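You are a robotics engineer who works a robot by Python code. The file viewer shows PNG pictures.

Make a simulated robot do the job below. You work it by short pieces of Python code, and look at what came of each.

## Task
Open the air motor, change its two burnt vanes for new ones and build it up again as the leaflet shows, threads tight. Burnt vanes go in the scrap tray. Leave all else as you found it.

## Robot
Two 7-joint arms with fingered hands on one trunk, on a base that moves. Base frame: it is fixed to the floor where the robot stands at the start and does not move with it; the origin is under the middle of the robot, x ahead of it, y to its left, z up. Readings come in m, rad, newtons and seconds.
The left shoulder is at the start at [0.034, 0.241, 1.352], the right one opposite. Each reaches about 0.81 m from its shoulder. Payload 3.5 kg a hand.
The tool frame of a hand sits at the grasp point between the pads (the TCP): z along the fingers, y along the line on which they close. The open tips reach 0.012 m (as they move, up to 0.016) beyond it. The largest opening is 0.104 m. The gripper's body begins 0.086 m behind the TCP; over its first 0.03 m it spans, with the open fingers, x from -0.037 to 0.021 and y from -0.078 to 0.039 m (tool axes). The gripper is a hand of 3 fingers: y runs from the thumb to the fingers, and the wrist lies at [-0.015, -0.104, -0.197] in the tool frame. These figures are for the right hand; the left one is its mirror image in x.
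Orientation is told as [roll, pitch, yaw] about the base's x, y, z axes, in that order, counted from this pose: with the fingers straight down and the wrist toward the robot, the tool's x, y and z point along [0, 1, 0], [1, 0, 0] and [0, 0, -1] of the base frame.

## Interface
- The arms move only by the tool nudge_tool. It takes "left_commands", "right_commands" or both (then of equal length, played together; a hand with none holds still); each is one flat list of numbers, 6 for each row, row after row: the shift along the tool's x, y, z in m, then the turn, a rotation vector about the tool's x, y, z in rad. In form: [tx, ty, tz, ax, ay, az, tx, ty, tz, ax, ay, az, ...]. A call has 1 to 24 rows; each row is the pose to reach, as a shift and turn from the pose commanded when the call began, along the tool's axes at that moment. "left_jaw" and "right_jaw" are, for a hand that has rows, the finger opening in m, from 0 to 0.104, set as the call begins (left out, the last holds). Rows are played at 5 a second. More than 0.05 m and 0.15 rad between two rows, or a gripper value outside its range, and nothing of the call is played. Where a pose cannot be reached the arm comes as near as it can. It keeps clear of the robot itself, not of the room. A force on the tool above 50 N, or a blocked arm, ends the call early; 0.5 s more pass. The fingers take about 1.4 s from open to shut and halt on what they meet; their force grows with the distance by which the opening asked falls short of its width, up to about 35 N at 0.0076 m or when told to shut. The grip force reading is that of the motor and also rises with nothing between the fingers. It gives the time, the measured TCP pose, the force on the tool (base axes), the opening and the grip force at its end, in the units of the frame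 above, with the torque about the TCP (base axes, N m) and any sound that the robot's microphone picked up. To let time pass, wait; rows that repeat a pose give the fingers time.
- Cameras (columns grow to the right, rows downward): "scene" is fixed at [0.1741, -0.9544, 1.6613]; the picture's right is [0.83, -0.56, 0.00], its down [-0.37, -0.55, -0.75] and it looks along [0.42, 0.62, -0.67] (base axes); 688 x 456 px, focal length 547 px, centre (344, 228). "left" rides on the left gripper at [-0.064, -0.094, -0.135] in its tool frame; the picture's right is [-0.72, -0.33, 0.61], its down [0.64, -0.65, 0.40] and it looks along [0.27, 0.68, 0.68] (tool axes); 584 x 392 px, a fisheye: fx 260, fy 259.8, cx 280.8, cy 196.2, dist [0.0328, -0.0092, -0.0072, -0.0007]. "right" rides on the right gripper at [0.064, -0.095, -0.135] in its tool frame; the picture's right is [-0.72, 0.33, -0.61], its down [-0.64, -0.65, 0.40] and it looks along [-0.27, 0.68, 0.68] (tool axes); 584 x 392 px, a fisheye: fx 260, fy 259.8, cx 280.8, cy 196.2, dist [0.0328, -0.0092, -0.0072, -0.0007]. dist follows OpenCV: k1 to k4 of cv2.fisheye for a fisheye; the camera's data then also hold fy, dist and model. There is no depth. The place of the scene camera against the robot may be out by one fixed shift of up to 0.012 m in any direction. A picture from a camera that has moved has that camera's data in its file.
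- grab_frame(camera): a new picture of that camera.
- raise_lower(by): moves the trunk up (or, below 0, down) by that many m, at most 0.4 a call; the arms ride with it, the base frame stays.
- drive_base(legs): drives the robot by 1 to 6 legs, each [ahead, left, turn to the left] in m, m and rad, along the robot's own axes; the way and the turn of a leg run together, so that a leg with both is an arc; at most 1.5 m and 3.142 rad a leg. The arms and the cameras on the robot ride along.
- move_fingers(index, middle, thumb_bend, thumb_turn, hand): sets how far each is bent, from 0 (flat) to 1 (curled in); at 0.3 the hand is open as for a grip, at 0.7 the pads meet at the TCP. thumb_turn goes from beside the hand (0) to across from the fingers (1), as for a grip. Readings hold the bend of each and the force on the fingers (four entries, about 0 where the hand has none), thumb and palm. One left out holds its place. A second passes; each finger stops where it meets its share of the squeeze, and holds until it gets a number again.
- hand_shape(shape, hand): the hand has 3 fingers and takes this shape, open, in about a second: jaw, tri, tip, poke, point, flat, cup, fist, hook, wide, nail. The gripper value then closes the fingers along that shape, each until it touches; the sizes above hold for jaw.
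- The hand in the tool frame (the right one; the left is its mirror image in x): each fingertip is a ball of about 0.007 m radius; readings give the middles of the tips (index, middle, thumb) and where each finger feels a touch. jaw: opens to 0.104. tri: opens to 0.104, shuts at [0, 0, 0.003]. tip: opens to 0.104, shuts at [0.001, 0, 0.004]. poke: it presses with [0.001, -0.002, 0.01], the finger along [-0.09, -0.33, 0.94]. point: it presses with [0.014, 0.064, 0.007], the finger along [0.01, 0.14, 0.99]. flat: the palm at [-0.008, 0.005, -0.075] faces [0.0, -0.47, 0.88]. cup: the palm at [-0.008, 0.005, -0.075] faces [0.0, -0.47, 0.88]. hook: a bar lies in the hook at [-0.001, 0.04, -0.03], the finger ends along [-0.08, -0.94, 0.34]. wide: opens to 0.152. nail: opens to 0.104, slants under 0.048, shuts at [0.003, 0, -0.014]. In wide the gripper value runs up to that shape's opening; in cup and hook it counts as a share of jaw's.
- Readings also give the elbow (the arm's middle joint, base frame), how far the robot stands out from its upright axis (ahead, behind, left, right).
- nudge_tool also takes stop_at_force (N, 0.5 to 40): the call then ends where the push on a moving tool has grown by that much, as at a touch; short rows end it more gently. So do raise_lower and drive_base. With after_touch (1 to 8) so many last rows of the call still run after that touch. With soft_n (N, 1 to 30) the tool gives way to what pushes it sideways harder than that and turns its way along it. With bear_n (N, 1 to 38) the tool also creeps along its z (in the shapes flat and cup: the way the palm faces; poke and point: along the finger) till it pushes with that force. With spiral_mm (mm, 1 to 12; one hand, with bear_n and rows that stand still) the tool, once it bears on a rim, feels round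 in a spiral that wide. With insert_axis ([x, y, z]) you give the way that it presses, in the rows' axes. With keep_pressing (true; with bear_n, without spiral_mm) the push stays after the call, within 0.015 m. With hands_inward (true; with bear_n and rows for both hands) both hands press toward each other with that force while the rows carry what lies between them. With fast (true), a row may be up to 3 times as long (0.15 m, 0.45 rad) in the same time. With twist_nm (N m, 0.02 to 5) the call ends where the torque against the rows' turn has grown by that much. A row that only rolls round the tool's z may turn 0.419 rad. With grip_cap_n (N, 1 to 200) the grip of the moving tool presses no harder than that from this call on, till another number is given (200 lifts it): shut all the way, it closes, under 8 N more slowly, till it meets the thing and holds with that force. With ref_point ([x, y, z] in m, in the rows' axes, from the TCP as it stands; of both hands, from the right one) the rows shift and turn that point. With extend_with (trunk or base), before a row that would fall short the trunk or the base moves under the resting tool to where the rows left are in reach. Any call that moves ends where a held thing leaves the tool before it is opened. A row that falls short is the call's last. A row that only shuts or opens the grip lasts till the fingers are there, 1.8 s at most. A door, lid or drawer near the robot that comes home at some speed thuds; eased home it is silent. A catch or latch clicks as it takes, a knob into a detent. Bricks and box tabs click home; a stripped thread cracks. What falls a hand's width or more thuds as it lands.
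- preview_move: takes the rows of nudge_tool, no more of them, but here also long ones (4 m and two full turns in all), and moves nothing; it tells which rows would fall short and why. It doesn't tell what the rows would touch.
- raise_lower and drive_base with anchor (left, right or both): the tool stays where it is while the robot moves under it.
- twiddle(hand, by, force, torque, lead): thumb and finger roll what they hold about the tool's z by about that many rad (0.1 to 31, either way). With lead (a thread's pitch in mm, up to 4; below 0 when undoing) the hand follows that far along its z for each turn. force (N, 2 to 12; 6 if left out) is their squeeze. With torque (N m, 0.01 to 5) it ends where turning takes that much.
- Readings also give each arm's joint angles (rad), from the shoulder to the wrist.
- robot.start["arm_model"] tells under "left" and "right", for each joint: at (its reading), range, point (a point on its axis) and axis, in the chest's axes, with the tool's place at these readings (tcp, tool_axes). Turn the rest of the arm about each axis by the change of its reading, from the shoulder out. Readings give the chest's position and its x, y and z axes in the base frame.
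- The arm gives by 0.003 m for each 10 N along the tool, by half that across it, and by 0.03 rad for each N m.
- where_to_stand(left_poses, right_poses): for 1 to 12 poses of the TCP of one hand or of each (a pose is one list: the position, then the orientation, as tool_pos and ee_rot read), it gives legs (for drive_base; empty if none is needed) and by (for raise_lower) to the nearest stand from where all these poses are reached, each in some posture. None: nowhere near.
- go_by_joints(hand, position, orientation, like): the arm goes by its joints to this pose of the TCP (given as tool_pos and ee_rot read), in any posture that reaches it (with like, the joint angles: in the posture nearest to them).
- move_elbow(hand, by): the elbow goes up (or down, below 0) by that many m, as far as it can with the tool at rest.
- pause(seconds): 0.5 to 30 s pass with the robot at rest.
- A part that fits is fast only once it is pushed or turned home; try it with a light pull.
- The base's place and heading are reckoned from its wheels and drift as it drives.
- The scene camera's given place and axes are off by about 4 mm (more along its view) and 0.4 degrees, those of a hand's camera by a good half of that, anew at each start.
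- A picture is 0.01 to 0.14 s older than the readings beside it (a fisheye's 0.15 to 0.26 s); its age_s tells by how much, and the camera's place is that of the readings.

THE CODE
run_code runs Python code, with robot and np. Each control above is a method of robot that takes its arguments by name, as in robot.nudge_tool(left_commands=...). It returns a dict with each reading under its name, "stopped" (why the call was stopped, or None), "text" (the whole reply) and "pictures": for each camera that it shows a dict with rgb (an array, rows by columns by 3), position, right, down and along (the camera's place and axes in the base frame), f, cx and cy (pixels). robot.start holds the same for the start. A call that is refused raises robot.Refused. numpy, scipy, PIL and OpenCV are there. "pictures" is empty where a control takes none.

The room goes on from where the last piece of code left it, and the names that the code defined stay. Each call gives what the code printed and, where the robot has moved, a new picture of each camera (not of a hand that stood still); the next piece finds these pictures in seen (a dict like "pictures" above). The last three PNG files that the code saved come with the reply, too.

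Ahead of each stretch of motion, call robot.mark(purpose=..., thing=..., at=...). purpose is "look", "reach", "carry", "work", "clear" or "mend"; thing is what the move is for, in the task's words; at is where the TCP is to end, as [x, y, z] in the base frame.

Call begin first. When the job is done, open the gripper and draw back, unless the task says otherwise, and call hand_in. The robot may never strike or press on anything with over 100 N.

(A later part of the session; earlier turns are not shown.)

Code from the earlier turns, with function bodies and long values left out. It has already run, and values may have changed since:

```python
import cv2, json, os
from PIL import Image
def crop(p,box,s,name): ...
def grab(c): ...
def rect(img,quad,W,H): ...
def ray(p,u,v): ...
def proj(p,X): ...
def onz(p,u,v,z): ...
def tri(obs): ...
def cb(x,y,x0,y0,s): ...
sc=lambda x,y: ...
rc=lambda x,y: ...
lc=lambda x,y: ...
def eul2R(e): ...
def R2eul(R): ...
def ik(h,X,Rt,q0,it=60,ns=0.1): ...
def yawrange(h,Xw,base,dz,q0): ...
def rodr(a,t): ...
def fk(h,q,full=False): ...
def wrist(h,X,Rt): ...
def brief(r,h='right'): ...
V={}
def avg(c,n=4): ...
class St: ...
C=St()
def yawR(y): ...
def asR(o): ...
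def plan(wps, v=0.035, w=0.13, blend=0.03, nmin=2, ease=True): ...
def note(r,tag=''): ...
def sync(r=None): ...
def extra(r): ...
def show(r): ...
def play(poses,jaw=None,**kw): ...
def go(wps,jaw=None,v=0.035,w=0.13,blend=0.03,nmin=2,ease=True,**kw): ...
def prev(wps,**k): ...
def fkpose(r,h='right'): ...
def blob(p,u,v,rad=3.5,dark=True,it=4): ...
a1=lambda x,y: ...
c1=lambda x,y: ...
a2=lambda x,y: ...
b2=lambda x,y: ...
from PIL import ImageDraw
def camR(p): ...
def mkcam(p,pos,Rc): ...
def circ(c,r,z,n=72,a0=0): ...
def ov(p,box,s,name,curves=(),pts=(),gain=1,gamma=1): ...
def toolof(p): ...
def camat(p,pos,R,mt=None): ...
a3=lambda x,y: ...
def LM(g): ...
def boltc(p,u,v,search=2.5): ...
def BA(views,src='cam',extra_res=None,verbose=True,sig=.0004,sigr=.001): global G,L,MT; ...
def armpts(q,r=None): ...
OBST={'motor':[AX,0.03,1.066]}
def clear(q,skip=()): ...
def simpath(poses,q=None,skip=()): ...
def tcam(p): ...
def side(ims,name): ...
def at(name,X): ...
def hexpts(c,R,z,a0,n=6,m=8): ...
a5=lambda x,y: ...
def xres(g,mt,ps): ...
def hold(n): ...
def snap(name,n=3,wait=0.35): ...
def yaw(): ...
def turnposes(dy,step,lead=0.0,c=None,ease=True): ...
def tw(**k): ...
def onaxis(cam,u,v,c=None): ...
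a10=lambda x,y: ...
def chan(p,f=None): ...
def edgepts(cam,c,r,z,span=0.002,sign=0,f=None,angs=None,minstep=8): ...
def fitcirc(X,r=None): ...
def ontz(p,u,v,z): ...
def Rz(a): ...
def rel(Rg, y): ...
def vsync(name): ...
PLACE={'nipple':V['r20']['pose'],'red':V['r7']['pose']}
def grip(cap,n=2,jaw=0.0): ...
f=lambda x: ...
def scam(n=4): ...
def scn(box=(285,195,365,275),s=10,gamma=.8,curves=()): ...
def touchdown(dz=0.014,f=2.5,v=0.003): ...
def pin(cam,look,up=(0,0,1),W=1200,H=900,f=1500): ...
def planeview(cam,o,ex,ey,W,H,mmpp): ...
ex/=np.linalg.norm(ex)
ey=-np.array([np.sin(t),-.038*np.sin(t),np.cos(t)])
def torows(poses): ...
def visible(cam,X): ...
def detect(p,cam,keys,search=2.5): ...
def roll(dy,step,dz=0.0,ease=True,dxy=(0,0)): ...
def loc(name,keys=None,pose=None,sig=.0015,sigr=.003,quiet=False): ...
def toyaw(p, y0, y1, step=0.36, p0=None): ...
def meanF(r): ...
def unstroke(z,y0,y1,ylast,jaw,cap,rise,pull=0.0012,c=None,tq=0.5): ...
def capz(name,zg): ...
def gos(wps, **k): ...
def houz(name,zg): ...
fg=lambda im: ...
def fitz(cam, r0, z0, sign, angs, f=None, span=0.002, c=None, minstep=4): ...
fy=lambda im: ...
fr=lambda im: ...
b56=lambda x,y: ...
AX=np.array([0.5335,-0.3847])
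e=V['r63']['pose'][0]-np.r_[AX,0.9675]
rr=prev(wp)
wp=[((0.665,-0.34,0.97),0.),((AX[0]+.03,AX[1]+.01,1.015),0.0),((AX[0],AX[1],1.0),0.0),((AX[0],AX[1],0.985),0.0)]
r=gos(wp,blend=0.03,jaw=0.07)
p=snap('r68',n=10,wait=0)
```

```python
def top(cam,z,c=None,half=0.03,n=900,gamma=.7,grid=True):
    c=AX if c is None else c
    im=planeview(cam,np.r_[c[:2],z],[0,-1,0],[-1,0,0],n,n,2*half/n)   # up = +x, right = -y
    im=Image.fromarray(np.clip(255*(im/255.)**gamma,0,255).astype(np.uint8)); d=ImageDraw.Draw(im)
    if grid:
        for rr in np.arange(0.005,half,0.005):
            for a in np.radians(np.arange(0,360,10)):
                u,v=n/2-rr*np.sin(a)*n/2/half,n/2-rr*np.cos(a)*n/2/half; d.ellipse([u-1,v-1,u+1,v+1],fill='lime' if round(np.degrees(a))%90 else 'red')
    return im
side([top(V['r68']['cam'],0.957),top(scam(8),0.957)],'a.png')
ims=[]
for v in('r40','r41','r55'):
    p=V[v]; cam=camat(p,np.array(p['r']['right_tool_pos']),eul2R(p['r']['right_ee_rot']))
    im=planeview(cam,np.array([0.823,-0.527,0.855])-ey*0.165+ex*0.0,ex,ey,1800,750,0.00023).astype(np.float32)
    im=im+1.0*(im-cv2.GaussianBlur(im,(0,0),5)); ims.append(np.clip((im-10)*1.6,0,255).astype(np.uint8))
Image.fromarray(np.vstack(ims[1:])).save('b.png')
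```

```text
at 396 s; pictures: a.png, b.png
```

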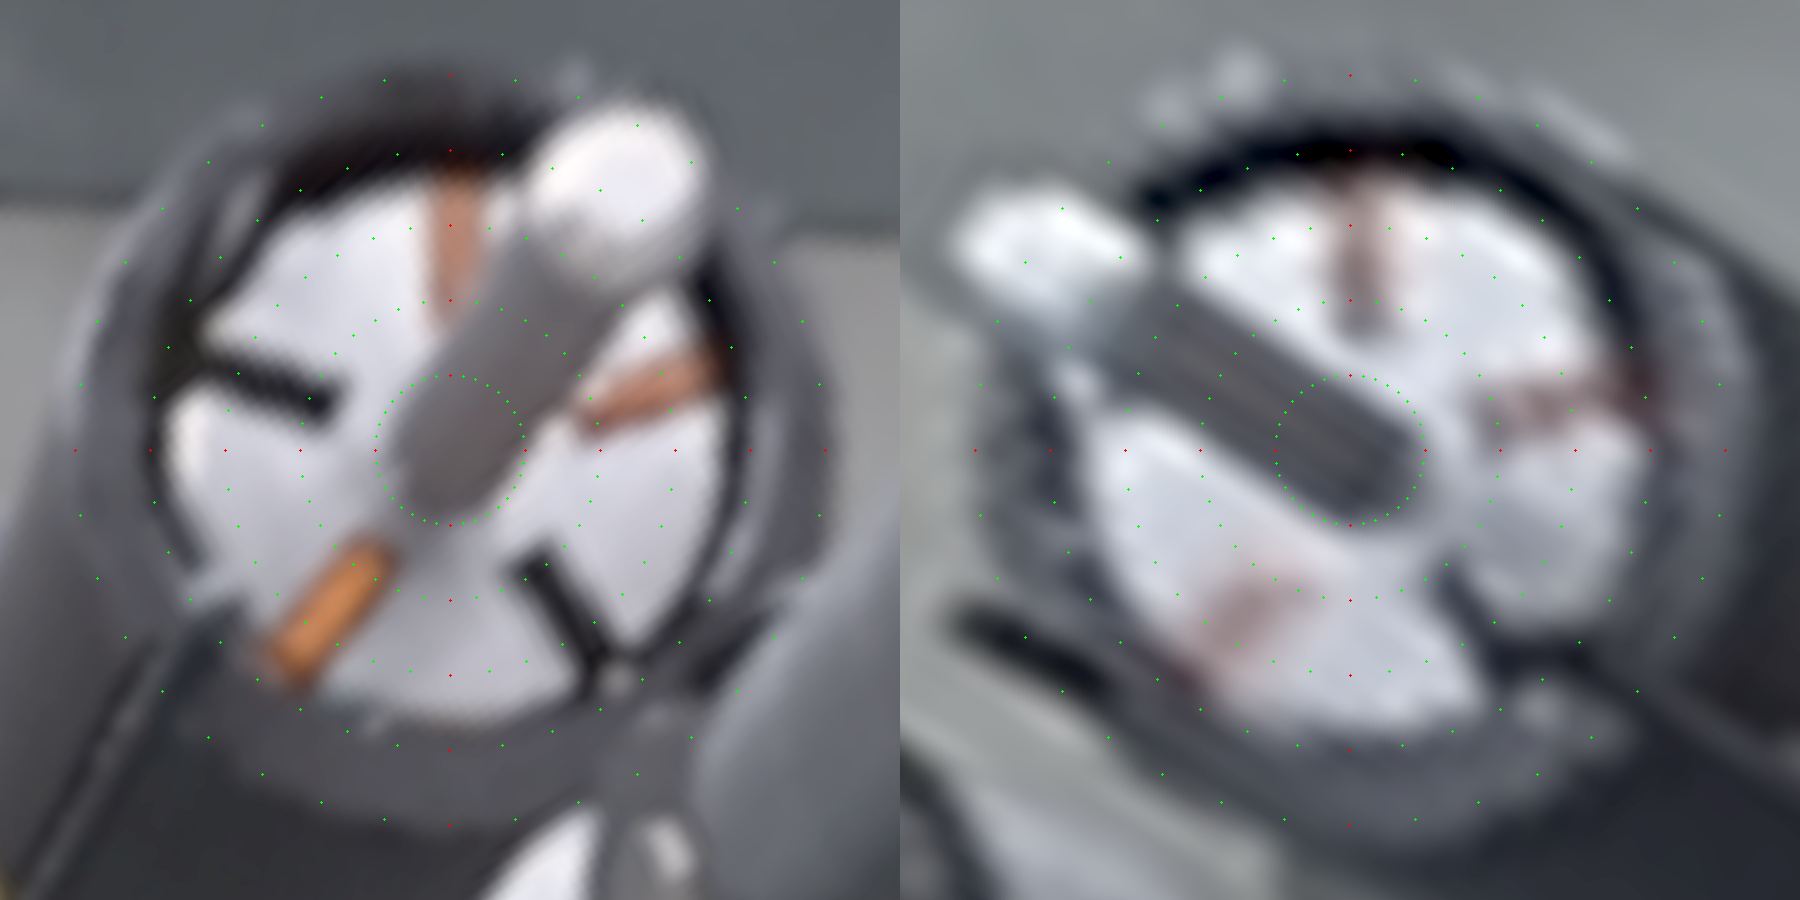

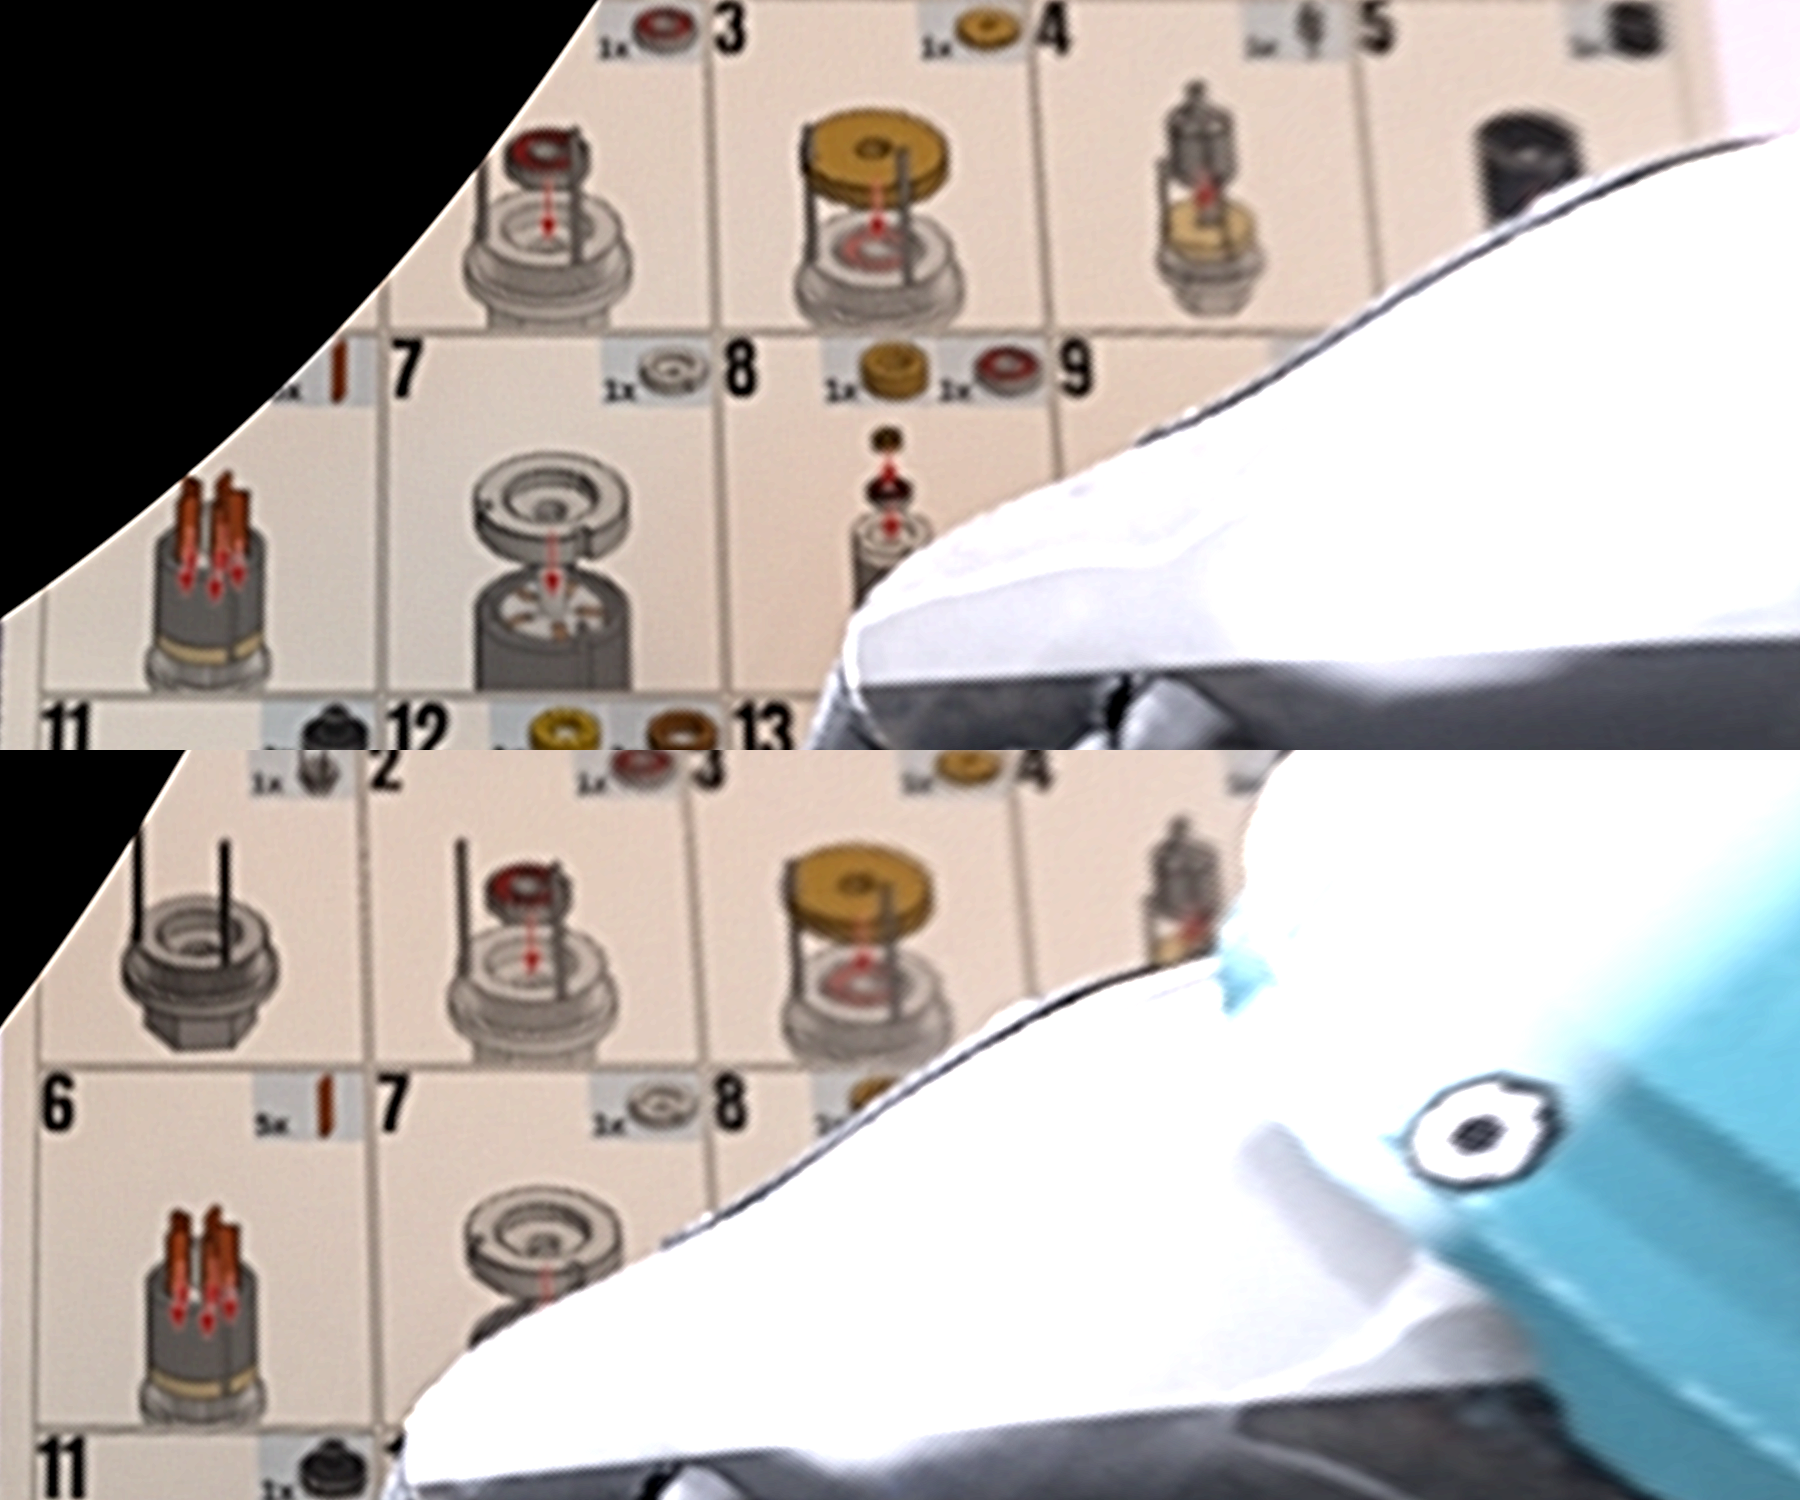

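```python
r=gos([((AX[0],AX[1],0.975),0.0),((AX[0],AX[1],0.947),0.0)],v=0.014,blend=0.01)
p=snap('r69',wait=0); loc('r69')
e=V['r69']['pose'][0]-np.r_[AX,0.947]-[0.0005,0,0]; print(e)
r=play([(C.p-np.r_[e[:2],0]*(np.abs(e[:2]).max()>0.0006),C.R)]*5,jaw=0.0,grip_cap_n=12)
print(meanF(r),r['right_fingertips'],r.get('right_touch'))
p=snap('r70',n=6,wait=0); loc('r70'); print(at('r70',np.r_[AX,.957]))
robot.mark(purpose='work',thing='lift the cylinder off the rotor',at=[AX[0],AX[1],1.025])
r=gos([(C.p+[0,0,0.022],None)],v=0.004,stop_at_force=8)
print(meanF(r),r['right_fingertips'],r.get('right_touch'))
p=snap('r71',n=6,wait=0); loc('r71')
side([ov(V['r70']['cam'],(190,190,330,320),6,None,gamma=.7),ov(p['cam'],(180,190,330,320),6,None,gamma=.7)],'a.png')
scn((295,235,360,315),12).save('b.png')
```

```text
t 396.9 stop: None | pos [ 0.5348 -0.3853  0.9464] rot [0.004, -0.003, -0.002] | F [0.0, 0.6, 0.5] T [-0.02, 0.0, -0.01] | w 0.07 gf 0.1
   meas-cmd mm [ 1.3 -0.6 -0.6] ff [0.0, 0.1, 0.0, 0.0, 0.1, 0.0] right joints allow a turn about the tool's z of: [1.92, -3.84]
r69 vis pos [ 0.5344 -0.3851  0.9467] eul [ 0.0059 -0.0021 -0.0009] vis-cmd [ 0.9 -0.4 -0.3] vis-meas [-0.4  0.2  0.3] {'boltA': 0.4, 'boltB': 0.2, 'boltD': 0.0, 'hole1': 0.0, 'slot3': 0.0, 'slot5': 0.2}
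[ 0.0004 -0.0004 -0.0003]
t 398.9 stop: None | pos [ 0.5346 -0.3853  0.9463] rot [0.004, -0.003, -0.002] | F [-0.9, -0.2, -0.1] T [-0.01, -0.03, -0.02] | w 0.0435 gf 11.8
   meas-cmd mm [ 1.1 -0.6 -0.7] ff [5.1, 6.3, 0.0, 0.1, 11.9, 0.0] right joints allow a turn about the tool's z of: [1.92, -3.84]
[-0.15 -0.06  0.15] [[0.0095, 0.028, 0.0037], [-0.0089, 0.0273, 0.0034], [0.0001, -0.0301, 0.0032]] [[0.0075, 0.0241, 0.0042], [-0.0069, 0.0238, 0.0038], [-0.0001, -0.0258, 0.0029]]
r70 vis pos [ 0.5343 -0.3848  0.9455] eul [ 0.0035 -0.0041 -0.0011] vis-cmd [ 0.8 -0.1 -1.5] vis-meas [-0.3  0.5 -0.8] {'boltA': 0.2, 'boltB': 0.1, 'boltD': 0.1, 'hole1': 0.1, 'slot3': 0.1, 'slot5': 0.1}
[ 0.0001 -0.0008 -0.0115]
t 400.9 stop: None | pos [ 0.5348 -0.3862  0.9682] rot [0.004, -0.003, -0.002] | F [-0.4, -0.5, -2.7] T [0.03, 0.01, -0.02] | w 0.0428 gf 12.2
   meas-cmd mm [ 1.3 -1.5 -0.8] ff [5.3, 6.3, 0.0, 0.0, 11.6, 0.0] right joints allow a turn about the tool's z of: [2.094, -3.84]
[-0.4 -0.5 -2.7] [[0.0095, 0.028, 0.0037], [-0.0089, 0.0266, 0.0037], [0.0009, -0.0323, 0.0025]] [[0.0068, 0.0243, 0.0042], [-0.0073, 0.023, 0.0039], [0.0004, -0.0268, 0.0019]]
r71 vis pos [ 0.5349 -0.3855  0.9678] eul [ 0.0042 -0.0041 -0.0009] vis-cmd [ 1.4 -0.8 -1.2] vis-meas [ 0.1  0.7 -0.4] {'boltA': 0.1, 'boltB': 0.1, 'boltD': 0.1, 'hole1': 0.0, 'slot3': 0.1, 'slot5': 0.0}
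at 401 s; pictures: scene, right, a.png, b.png
```

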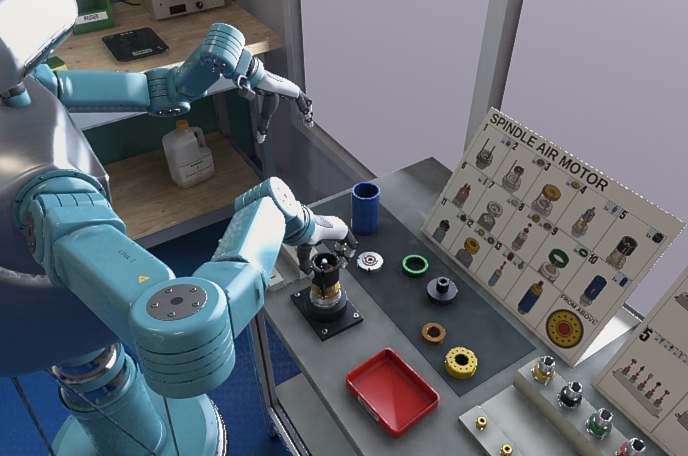

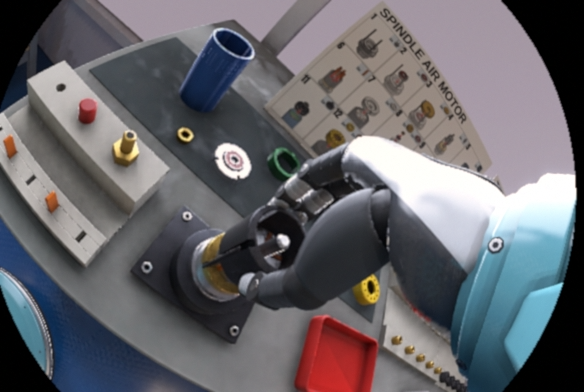

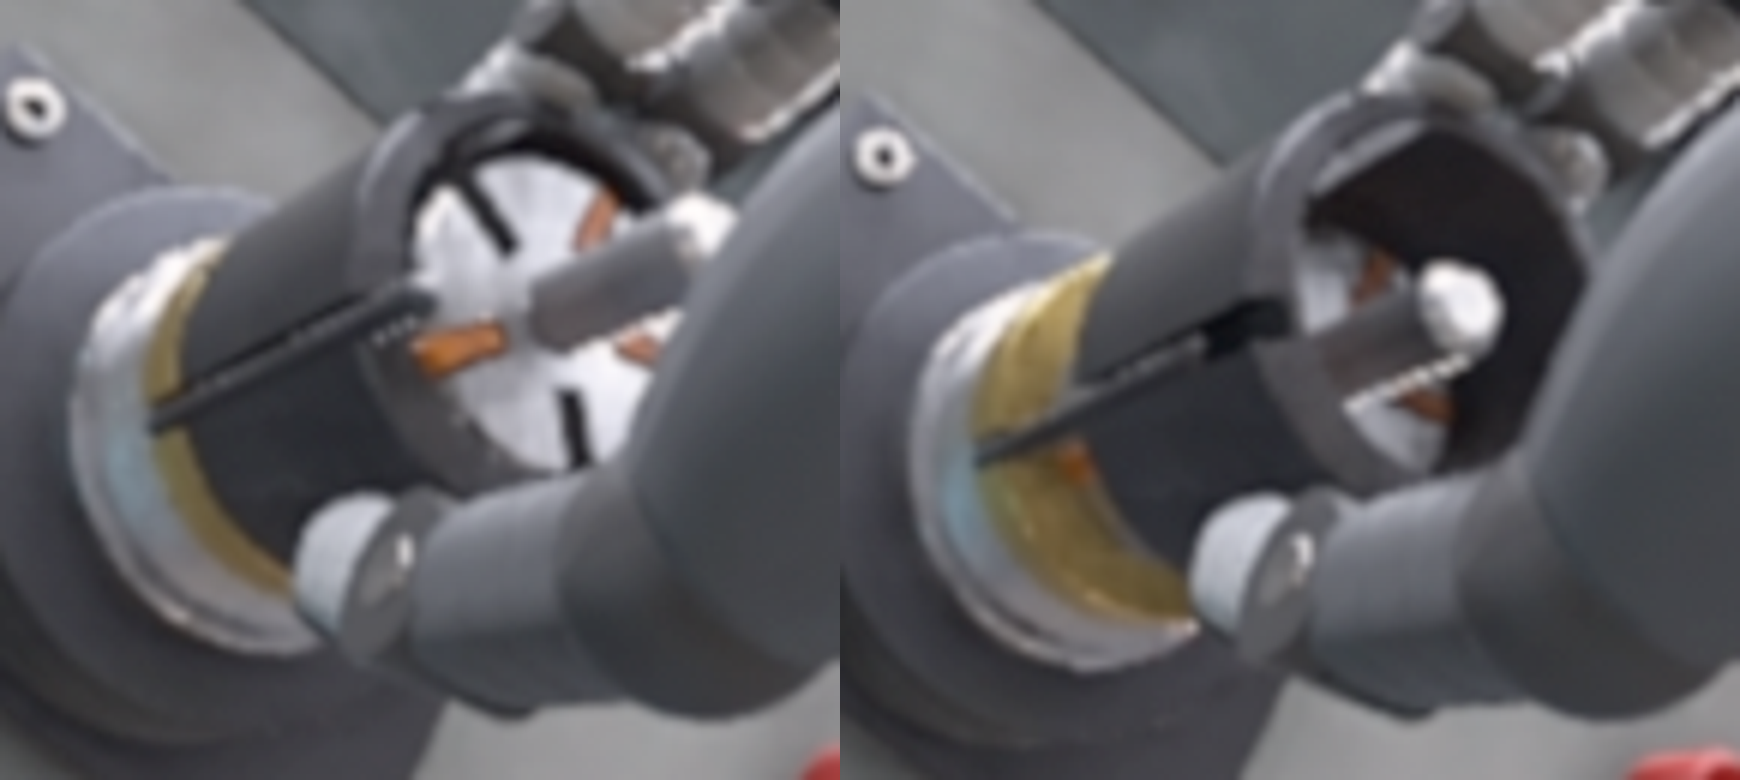

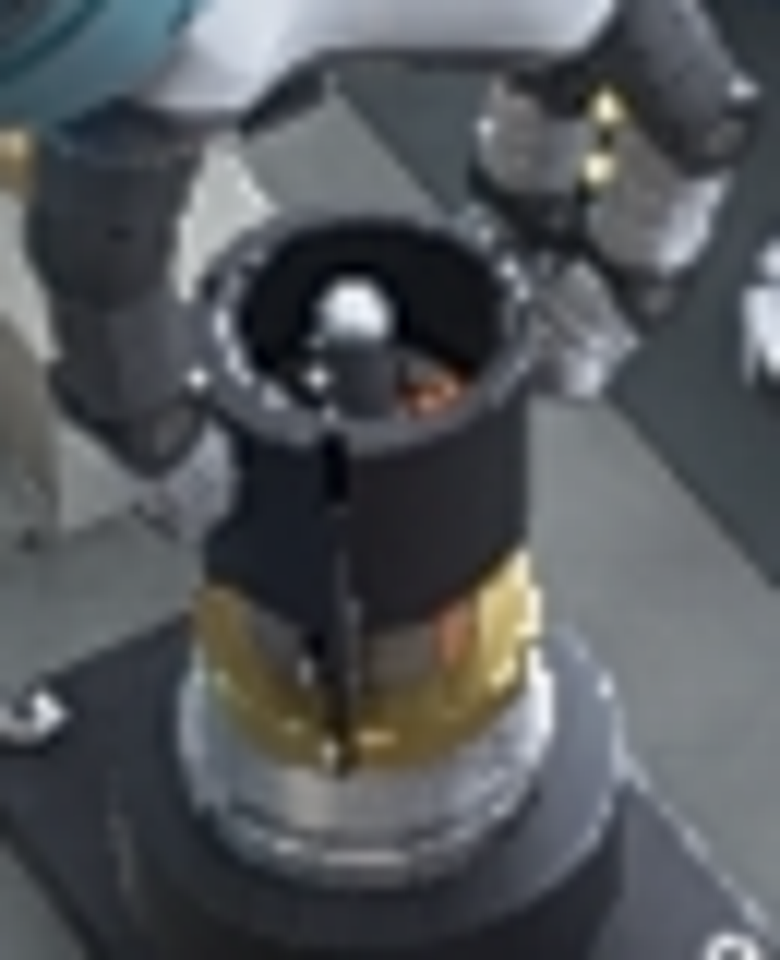

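```python
r=gos([(C.p+[0,0,0.056],None)],v=0.005,stop_at_force=6)
print(meanF(r),r['right_fingertips'],r.get('right_touch'))
p=snap('r72',n=8,wait=0); loc('r72')
ov(p['cam'],(165,195,315,315),8,'a.png',gamma=.7)
scn((295,215,360,315),11).save('b.png')
OBST['motor']=[AX,0.026,0.982]
vsync('r72')
for X_,y in (((0.66,-0.465),0.6),((0.665,-0.46),0.4),((0.66,-0.465),0.2)):
    wp=[((0.60,-0.43,1.03),y*.6),((X_[0],X_[1],0.97),y),((X_[0],X_[1],0.876),y)]
    print(X_,y,simpath(plan(wp))); prev(wp)
```

```text
t 403.9 stop: None | pos [ 0.5339 -0.3855  1.0244] rot [0.004, -0.003, -0.002] | F [-0.3, -0.2, -2.4] T [-0.03, 0.01, 0.02] | w 0.0427 gf 12.3
   meas-cmd mm [ 0.4 -0.8 -0.6] ff [5.5, 6.5, 0.0, 0.0, 11.3, 0.0] right joints allow a turn about the tool's z of: [2.094, -3.84]
[-0.3 -0.2 -2.4] [[0.0095, 0.028, 0.0037], [-0.0089, 0.0266, 0.0037], [0.0009, -0.0323, 0.0025]] [[0.0064, 0.0242, 0.0039], [-0.0069, 0.0222, 0.0038], [0.0006, -0.0266, 0.0031]]
r72 vis pos [ 0.5347 -0.3854  1.0241] eul [ 0.0041 -0.0028 -0.0018] vis-cmd [ 1.2 -0.7 -0.9] vis-meas [ 0.8  0.1 -0.3] {'boltA': 0.0, 'boltB': 0.1, 'boltD': 0.2, 'hole1': 0.0, 'slot3': 0.0, 'slot5': 0.1}
(0.66, -0.465) 0.6 (array([-1.0557,  2.0399,  0.6795,  1.4606,  2.3329, -0.4824, -0.7688]), np.float64(1.0308999477292004e-06), (np.float64(0.035), 'motor', 9))
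10 rows: every row is in reach
right fingertips at the last pose, as now bent (base frame): [[0.678, -0.442, 0.872], [0.687, -0.458, 0.872], [0.634, -0.484, 0.874]]
(0.665, -0.46) 0.4 (array([-0.9599,  2.081 ,  0.5439,  1.5571,  2.0355, -0.3342, -0.2621]), np.float64(1.3410411526386209e-06), (np.float64(0.014), 'motor', 9))
10 rows: every row is in reach
right fingertips at the last pose, as now bent (base frame): [[0.687, -0.441, 0.872], [0.693, -0.458, 0.872], [0.636, -0.473, 0.873]]
(0.66, -0.465) 0.2 (array([-0.8385,  2.1419,  0.3549,  1.6557,  1.5205, -0.2435,  0.4812]), np.float64(2.639231155175379e-06), (np.float64(0.005), 'motor', 9))
10 rows: every row is in reach
right fingertips at the last pose, as now bent (base frame): [[0.686, -0.451, 0.872], [0.688, -0.469, 0.872], [0.629, -0.472, 0.873]]
at 404 s; pictures: scene, right, a.png, b.png
```

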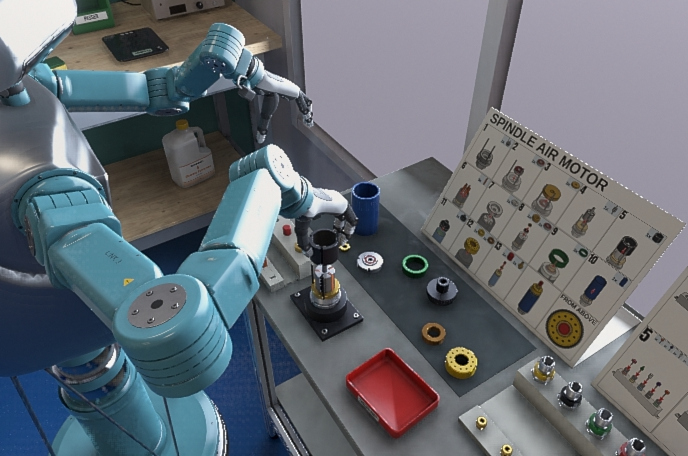

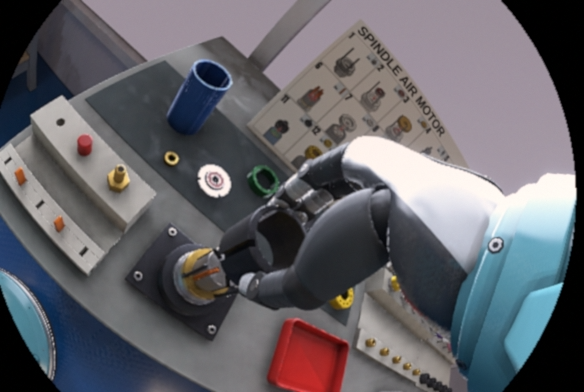

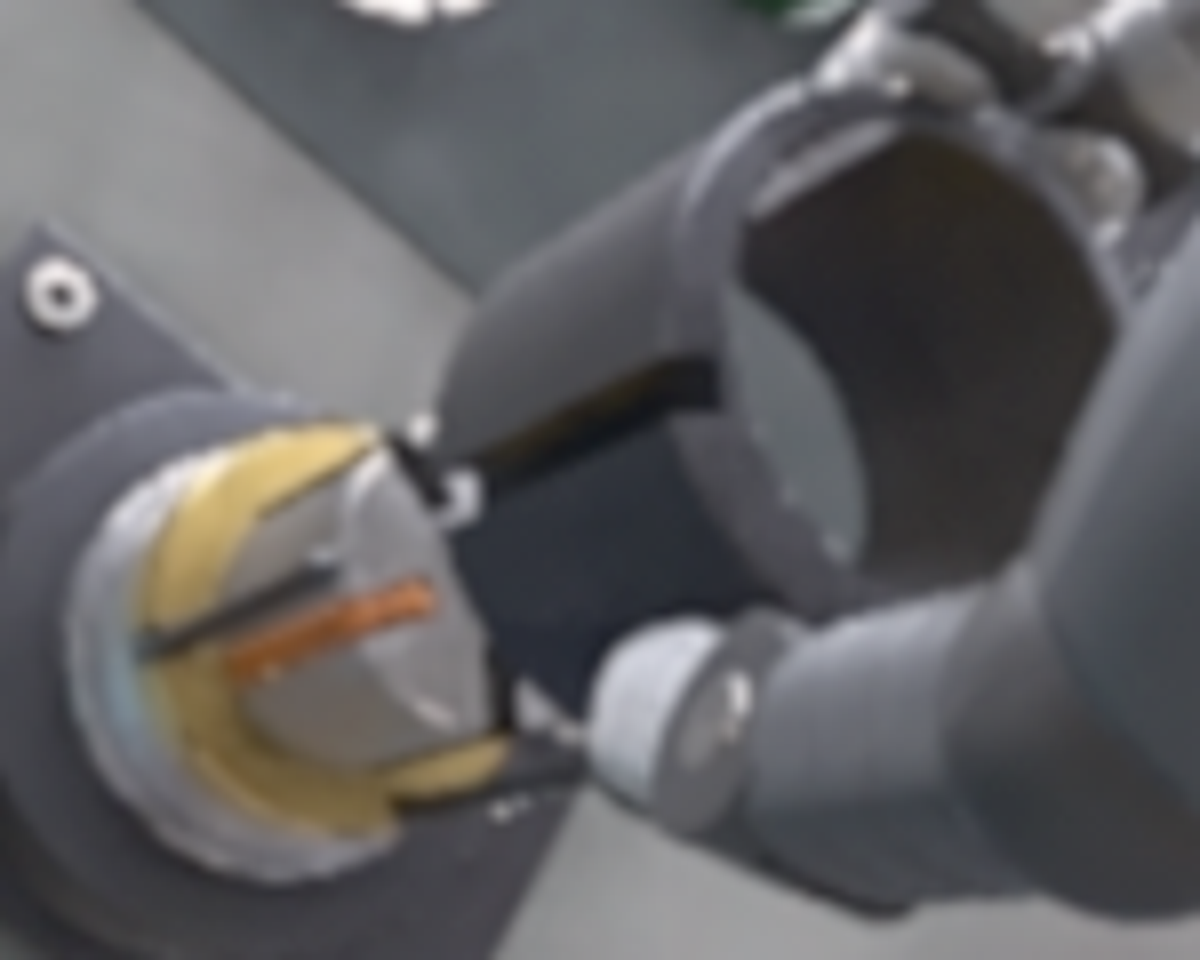

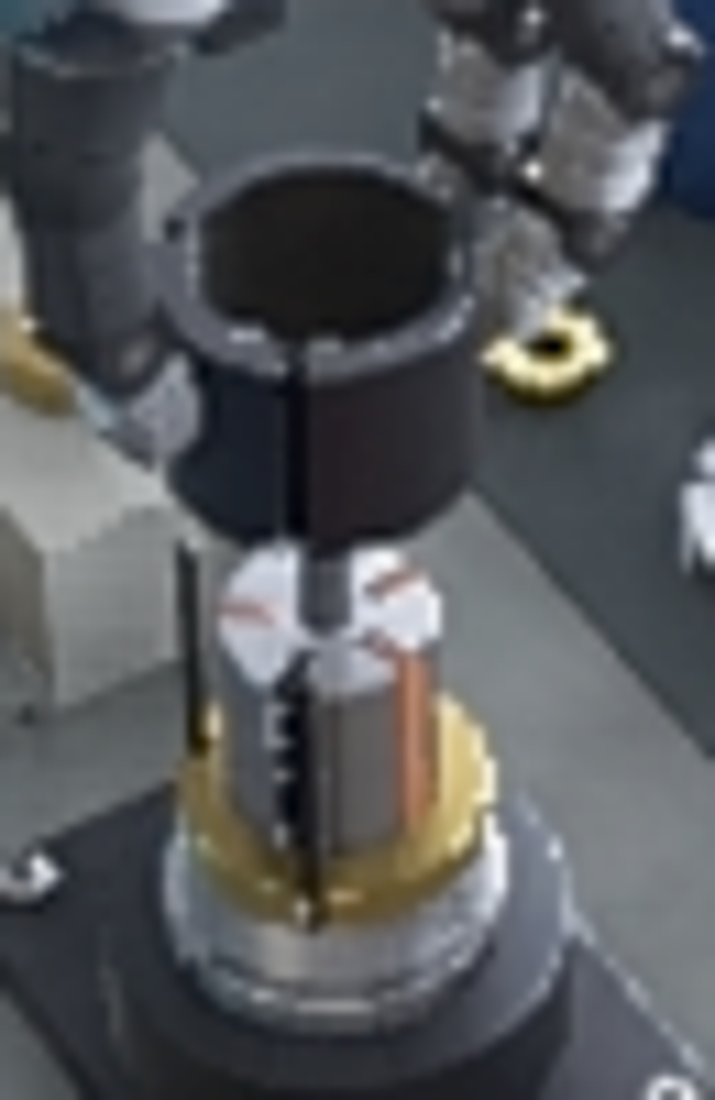

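```python
Rg=V['r70']['pose'][1]
robot.mark(purpose='carry',thing='cylinder to the mat',at=[0.66,-0.465,0.8815])
Rf=rel(Rg,0.6)
wp=[((0.60,-0.43,1.035),rel(Rg,0.35)),((0.66,-0.465,0.97),Rf),((0.66,-0.465,0.889),Rf)]
r=go(wp,blend=0.05)
r=touchdown(0.014,f=4); print(r['right_fingertips'],r.get('right_touch'))
p=snap('r73',wait=0); im1=ov(p,(180,180,330,320),6,None,gamma=.6)
if r['stopped'] and C.p[2]<0.885:
    PLACE['cyl']=(C.p.copy(),C.R.copy())
    robot.mark(purpose='clear',thing='cylinder',at=[0.66,-0.465,0.93])
    r=play(hold(2)+plan([(C.p+[0,0,0.045],None)],v=0.018,ease=False),jaw=0.064)
    p=snap('r74',wait=0); side([im1,ov(p,(180,180,330,320),6,None,gamma=.6)],'a.png')
scn((300,250,352,305),18).save('b.png')
```

```text
t 406.3 stop: None | pos [ 0.6622 -0.4657  0.8903] rot [0.003, 0.003, 0.594] | F [0.3, -0.6, -2.3] T [0.03, 0.02, 0.03] | w 0.0429 gf 11.8
   meas-cmd mm [ 2.2 -0.7  1.3] ff [5.8, 7.9, 0.0, 0.0, 11.9, 0.0] right joints allow a turn about the tool's z of: [0.175, -0.524]
t 408.0 stop: stopped in row 5 (right hand): the force on the tool changed by as much as was asked; the commanded pose now lies on the row's line, as far along as the tool got | pos [ 0.661  -0.4653  0.8796] rot [0.002, 0.0, 0.598] | F [0.7, -1.4, -0.5] T [0.05, -0.01, -0.04] | w 0.043 gf 12.2
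   meas-cmd mm [0. 0. 0.] ff [5.6, 7.8, 0.0, 0.0, 12.2, 0.0] right joints allow a turn about the tool's z of: [0.524, -0.524] / stopped in row 5 (right hand): the force on the tool changed by as much as was asked; the commanded pose now lies on the row's line, as far along as the tool got
[[0.0095, 0.028, 0.0037], [-0.0077, 0.027, 0.0045], [0.0009, -0.0323, 0.0025]] [[0.008, 0.0224, 0.0038], [-0.0061, 0.0228, 0.0041], [-0.0001, -0.0269, 0.0032]]
t 410.4 stop: None | pos [ 0.6584 -0.4651  0.922 ] rot [0.002, 0.0, 0.598] | F [0.1, -0.5, -0.7] T [-0.02, 0.0, -0.01] | w 0.0645 gf 0.1
   meas-cmd mm [-2.6  0.2 -2.6] ff [0.1, 0.0, 0.0, 0.1, 0.0, 0.0] right joints allow a turn about the tool's z of: [0.349, -0.873]
at 410 s; pictures: scene, right, a.png, b.png
```

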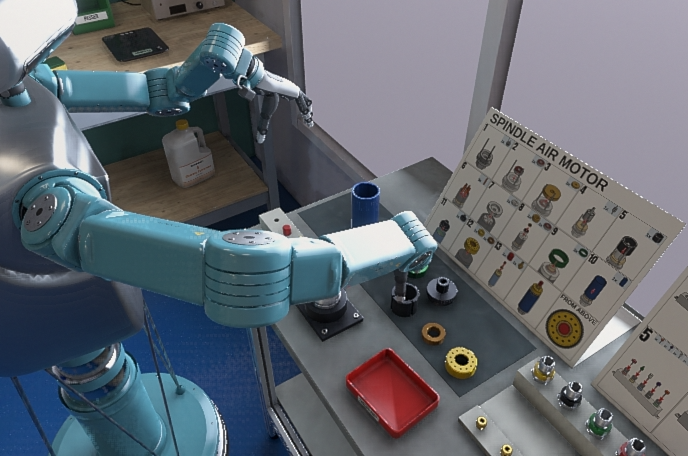

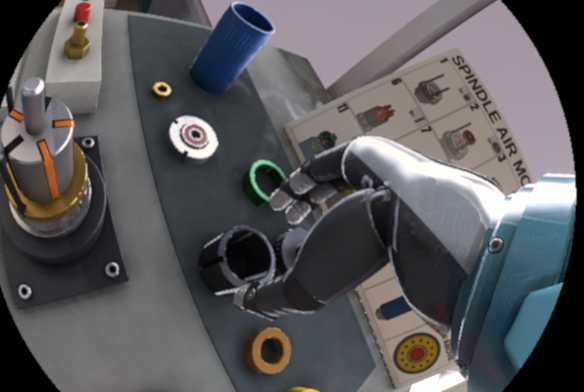

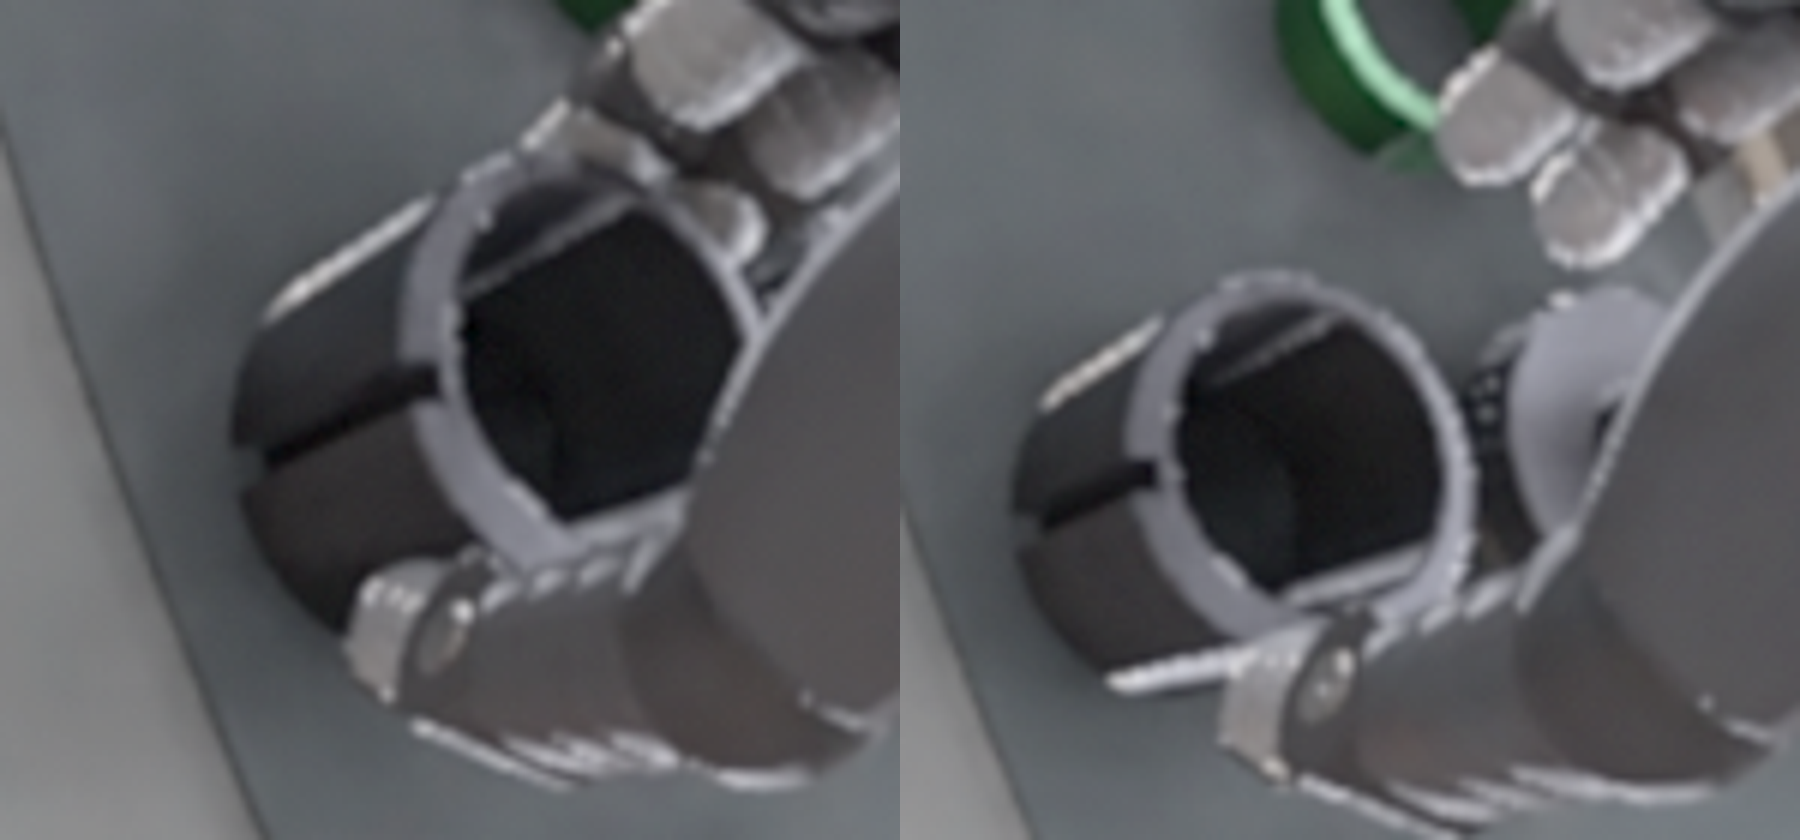

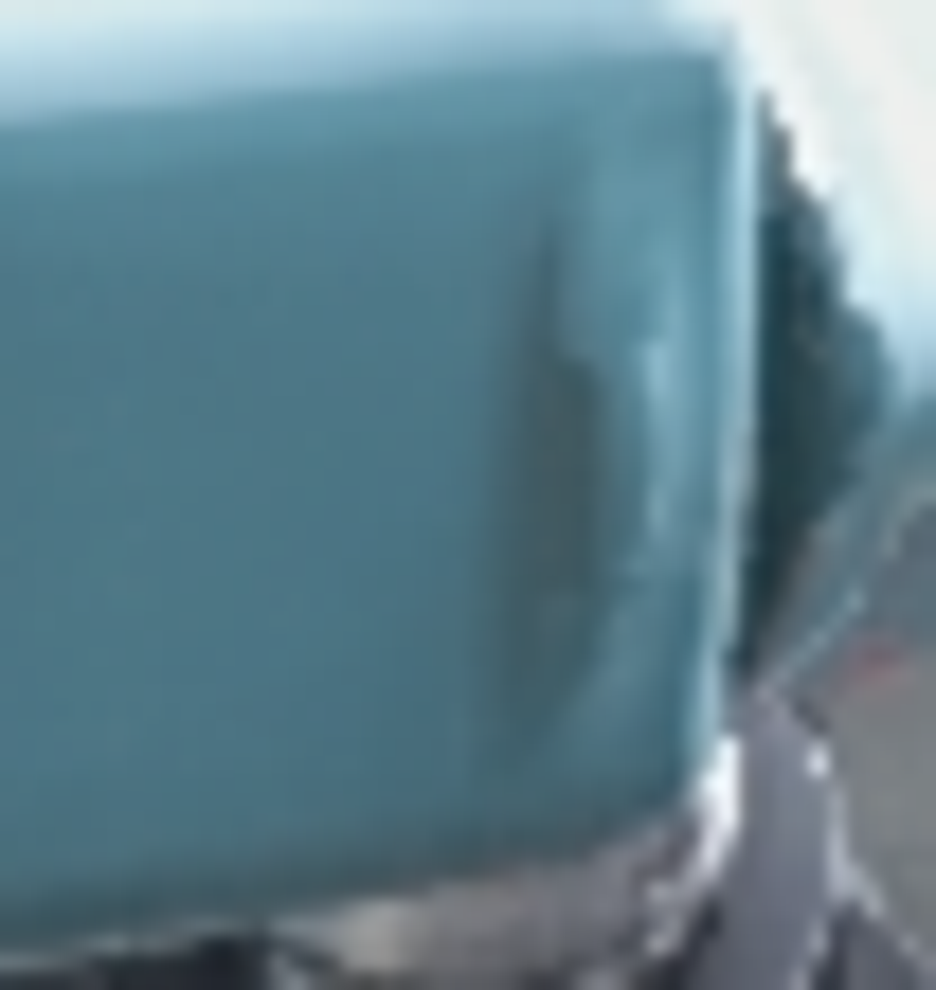

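```python
p=snap('r74b',n=10,wait=0); loc('r74b',pose=(np.array(p['r']['right_tool_pos']),eul2R(p['r']['right_ee_rot'])))
loc('r73')
ims=[]
for v in('r73','r74b'):
    im=pin(V[v]['cam'],np.r_[AX,0.945],W=900,H=1100,f=1500 if v=='r74b' else 1200)
    ims.append(Image.fromarray(np.clip(255*(im/255.)**.7,0,255).astype(np.uint8)))
side(ims,'a.png')
side([top(V['r73']['cam'],0.957),top(V['r74b']['cam'],0.957)],'b.png')
```

```text
r74b vis pos [ 0.6589 -0.4644  0.9208] eul [ 0.0013 -0.0011  0.6008] vis-cmd [-2.1  0.9 -3.8] vis-meas [ 0.5  0.7 -1.2] {'boltB': 0.1, 'boltC': 0.1}
r73 vis pos [ 0.6606 -0.4637  0.8798] eul [0.0022 0.     0.5974] vis-cmd [-0.4  1.6  0.2] vis-meas [-0.4  1.6  0.2] {'boltC': 0.0}
at 410 s; pictures: a.png, b.png
```

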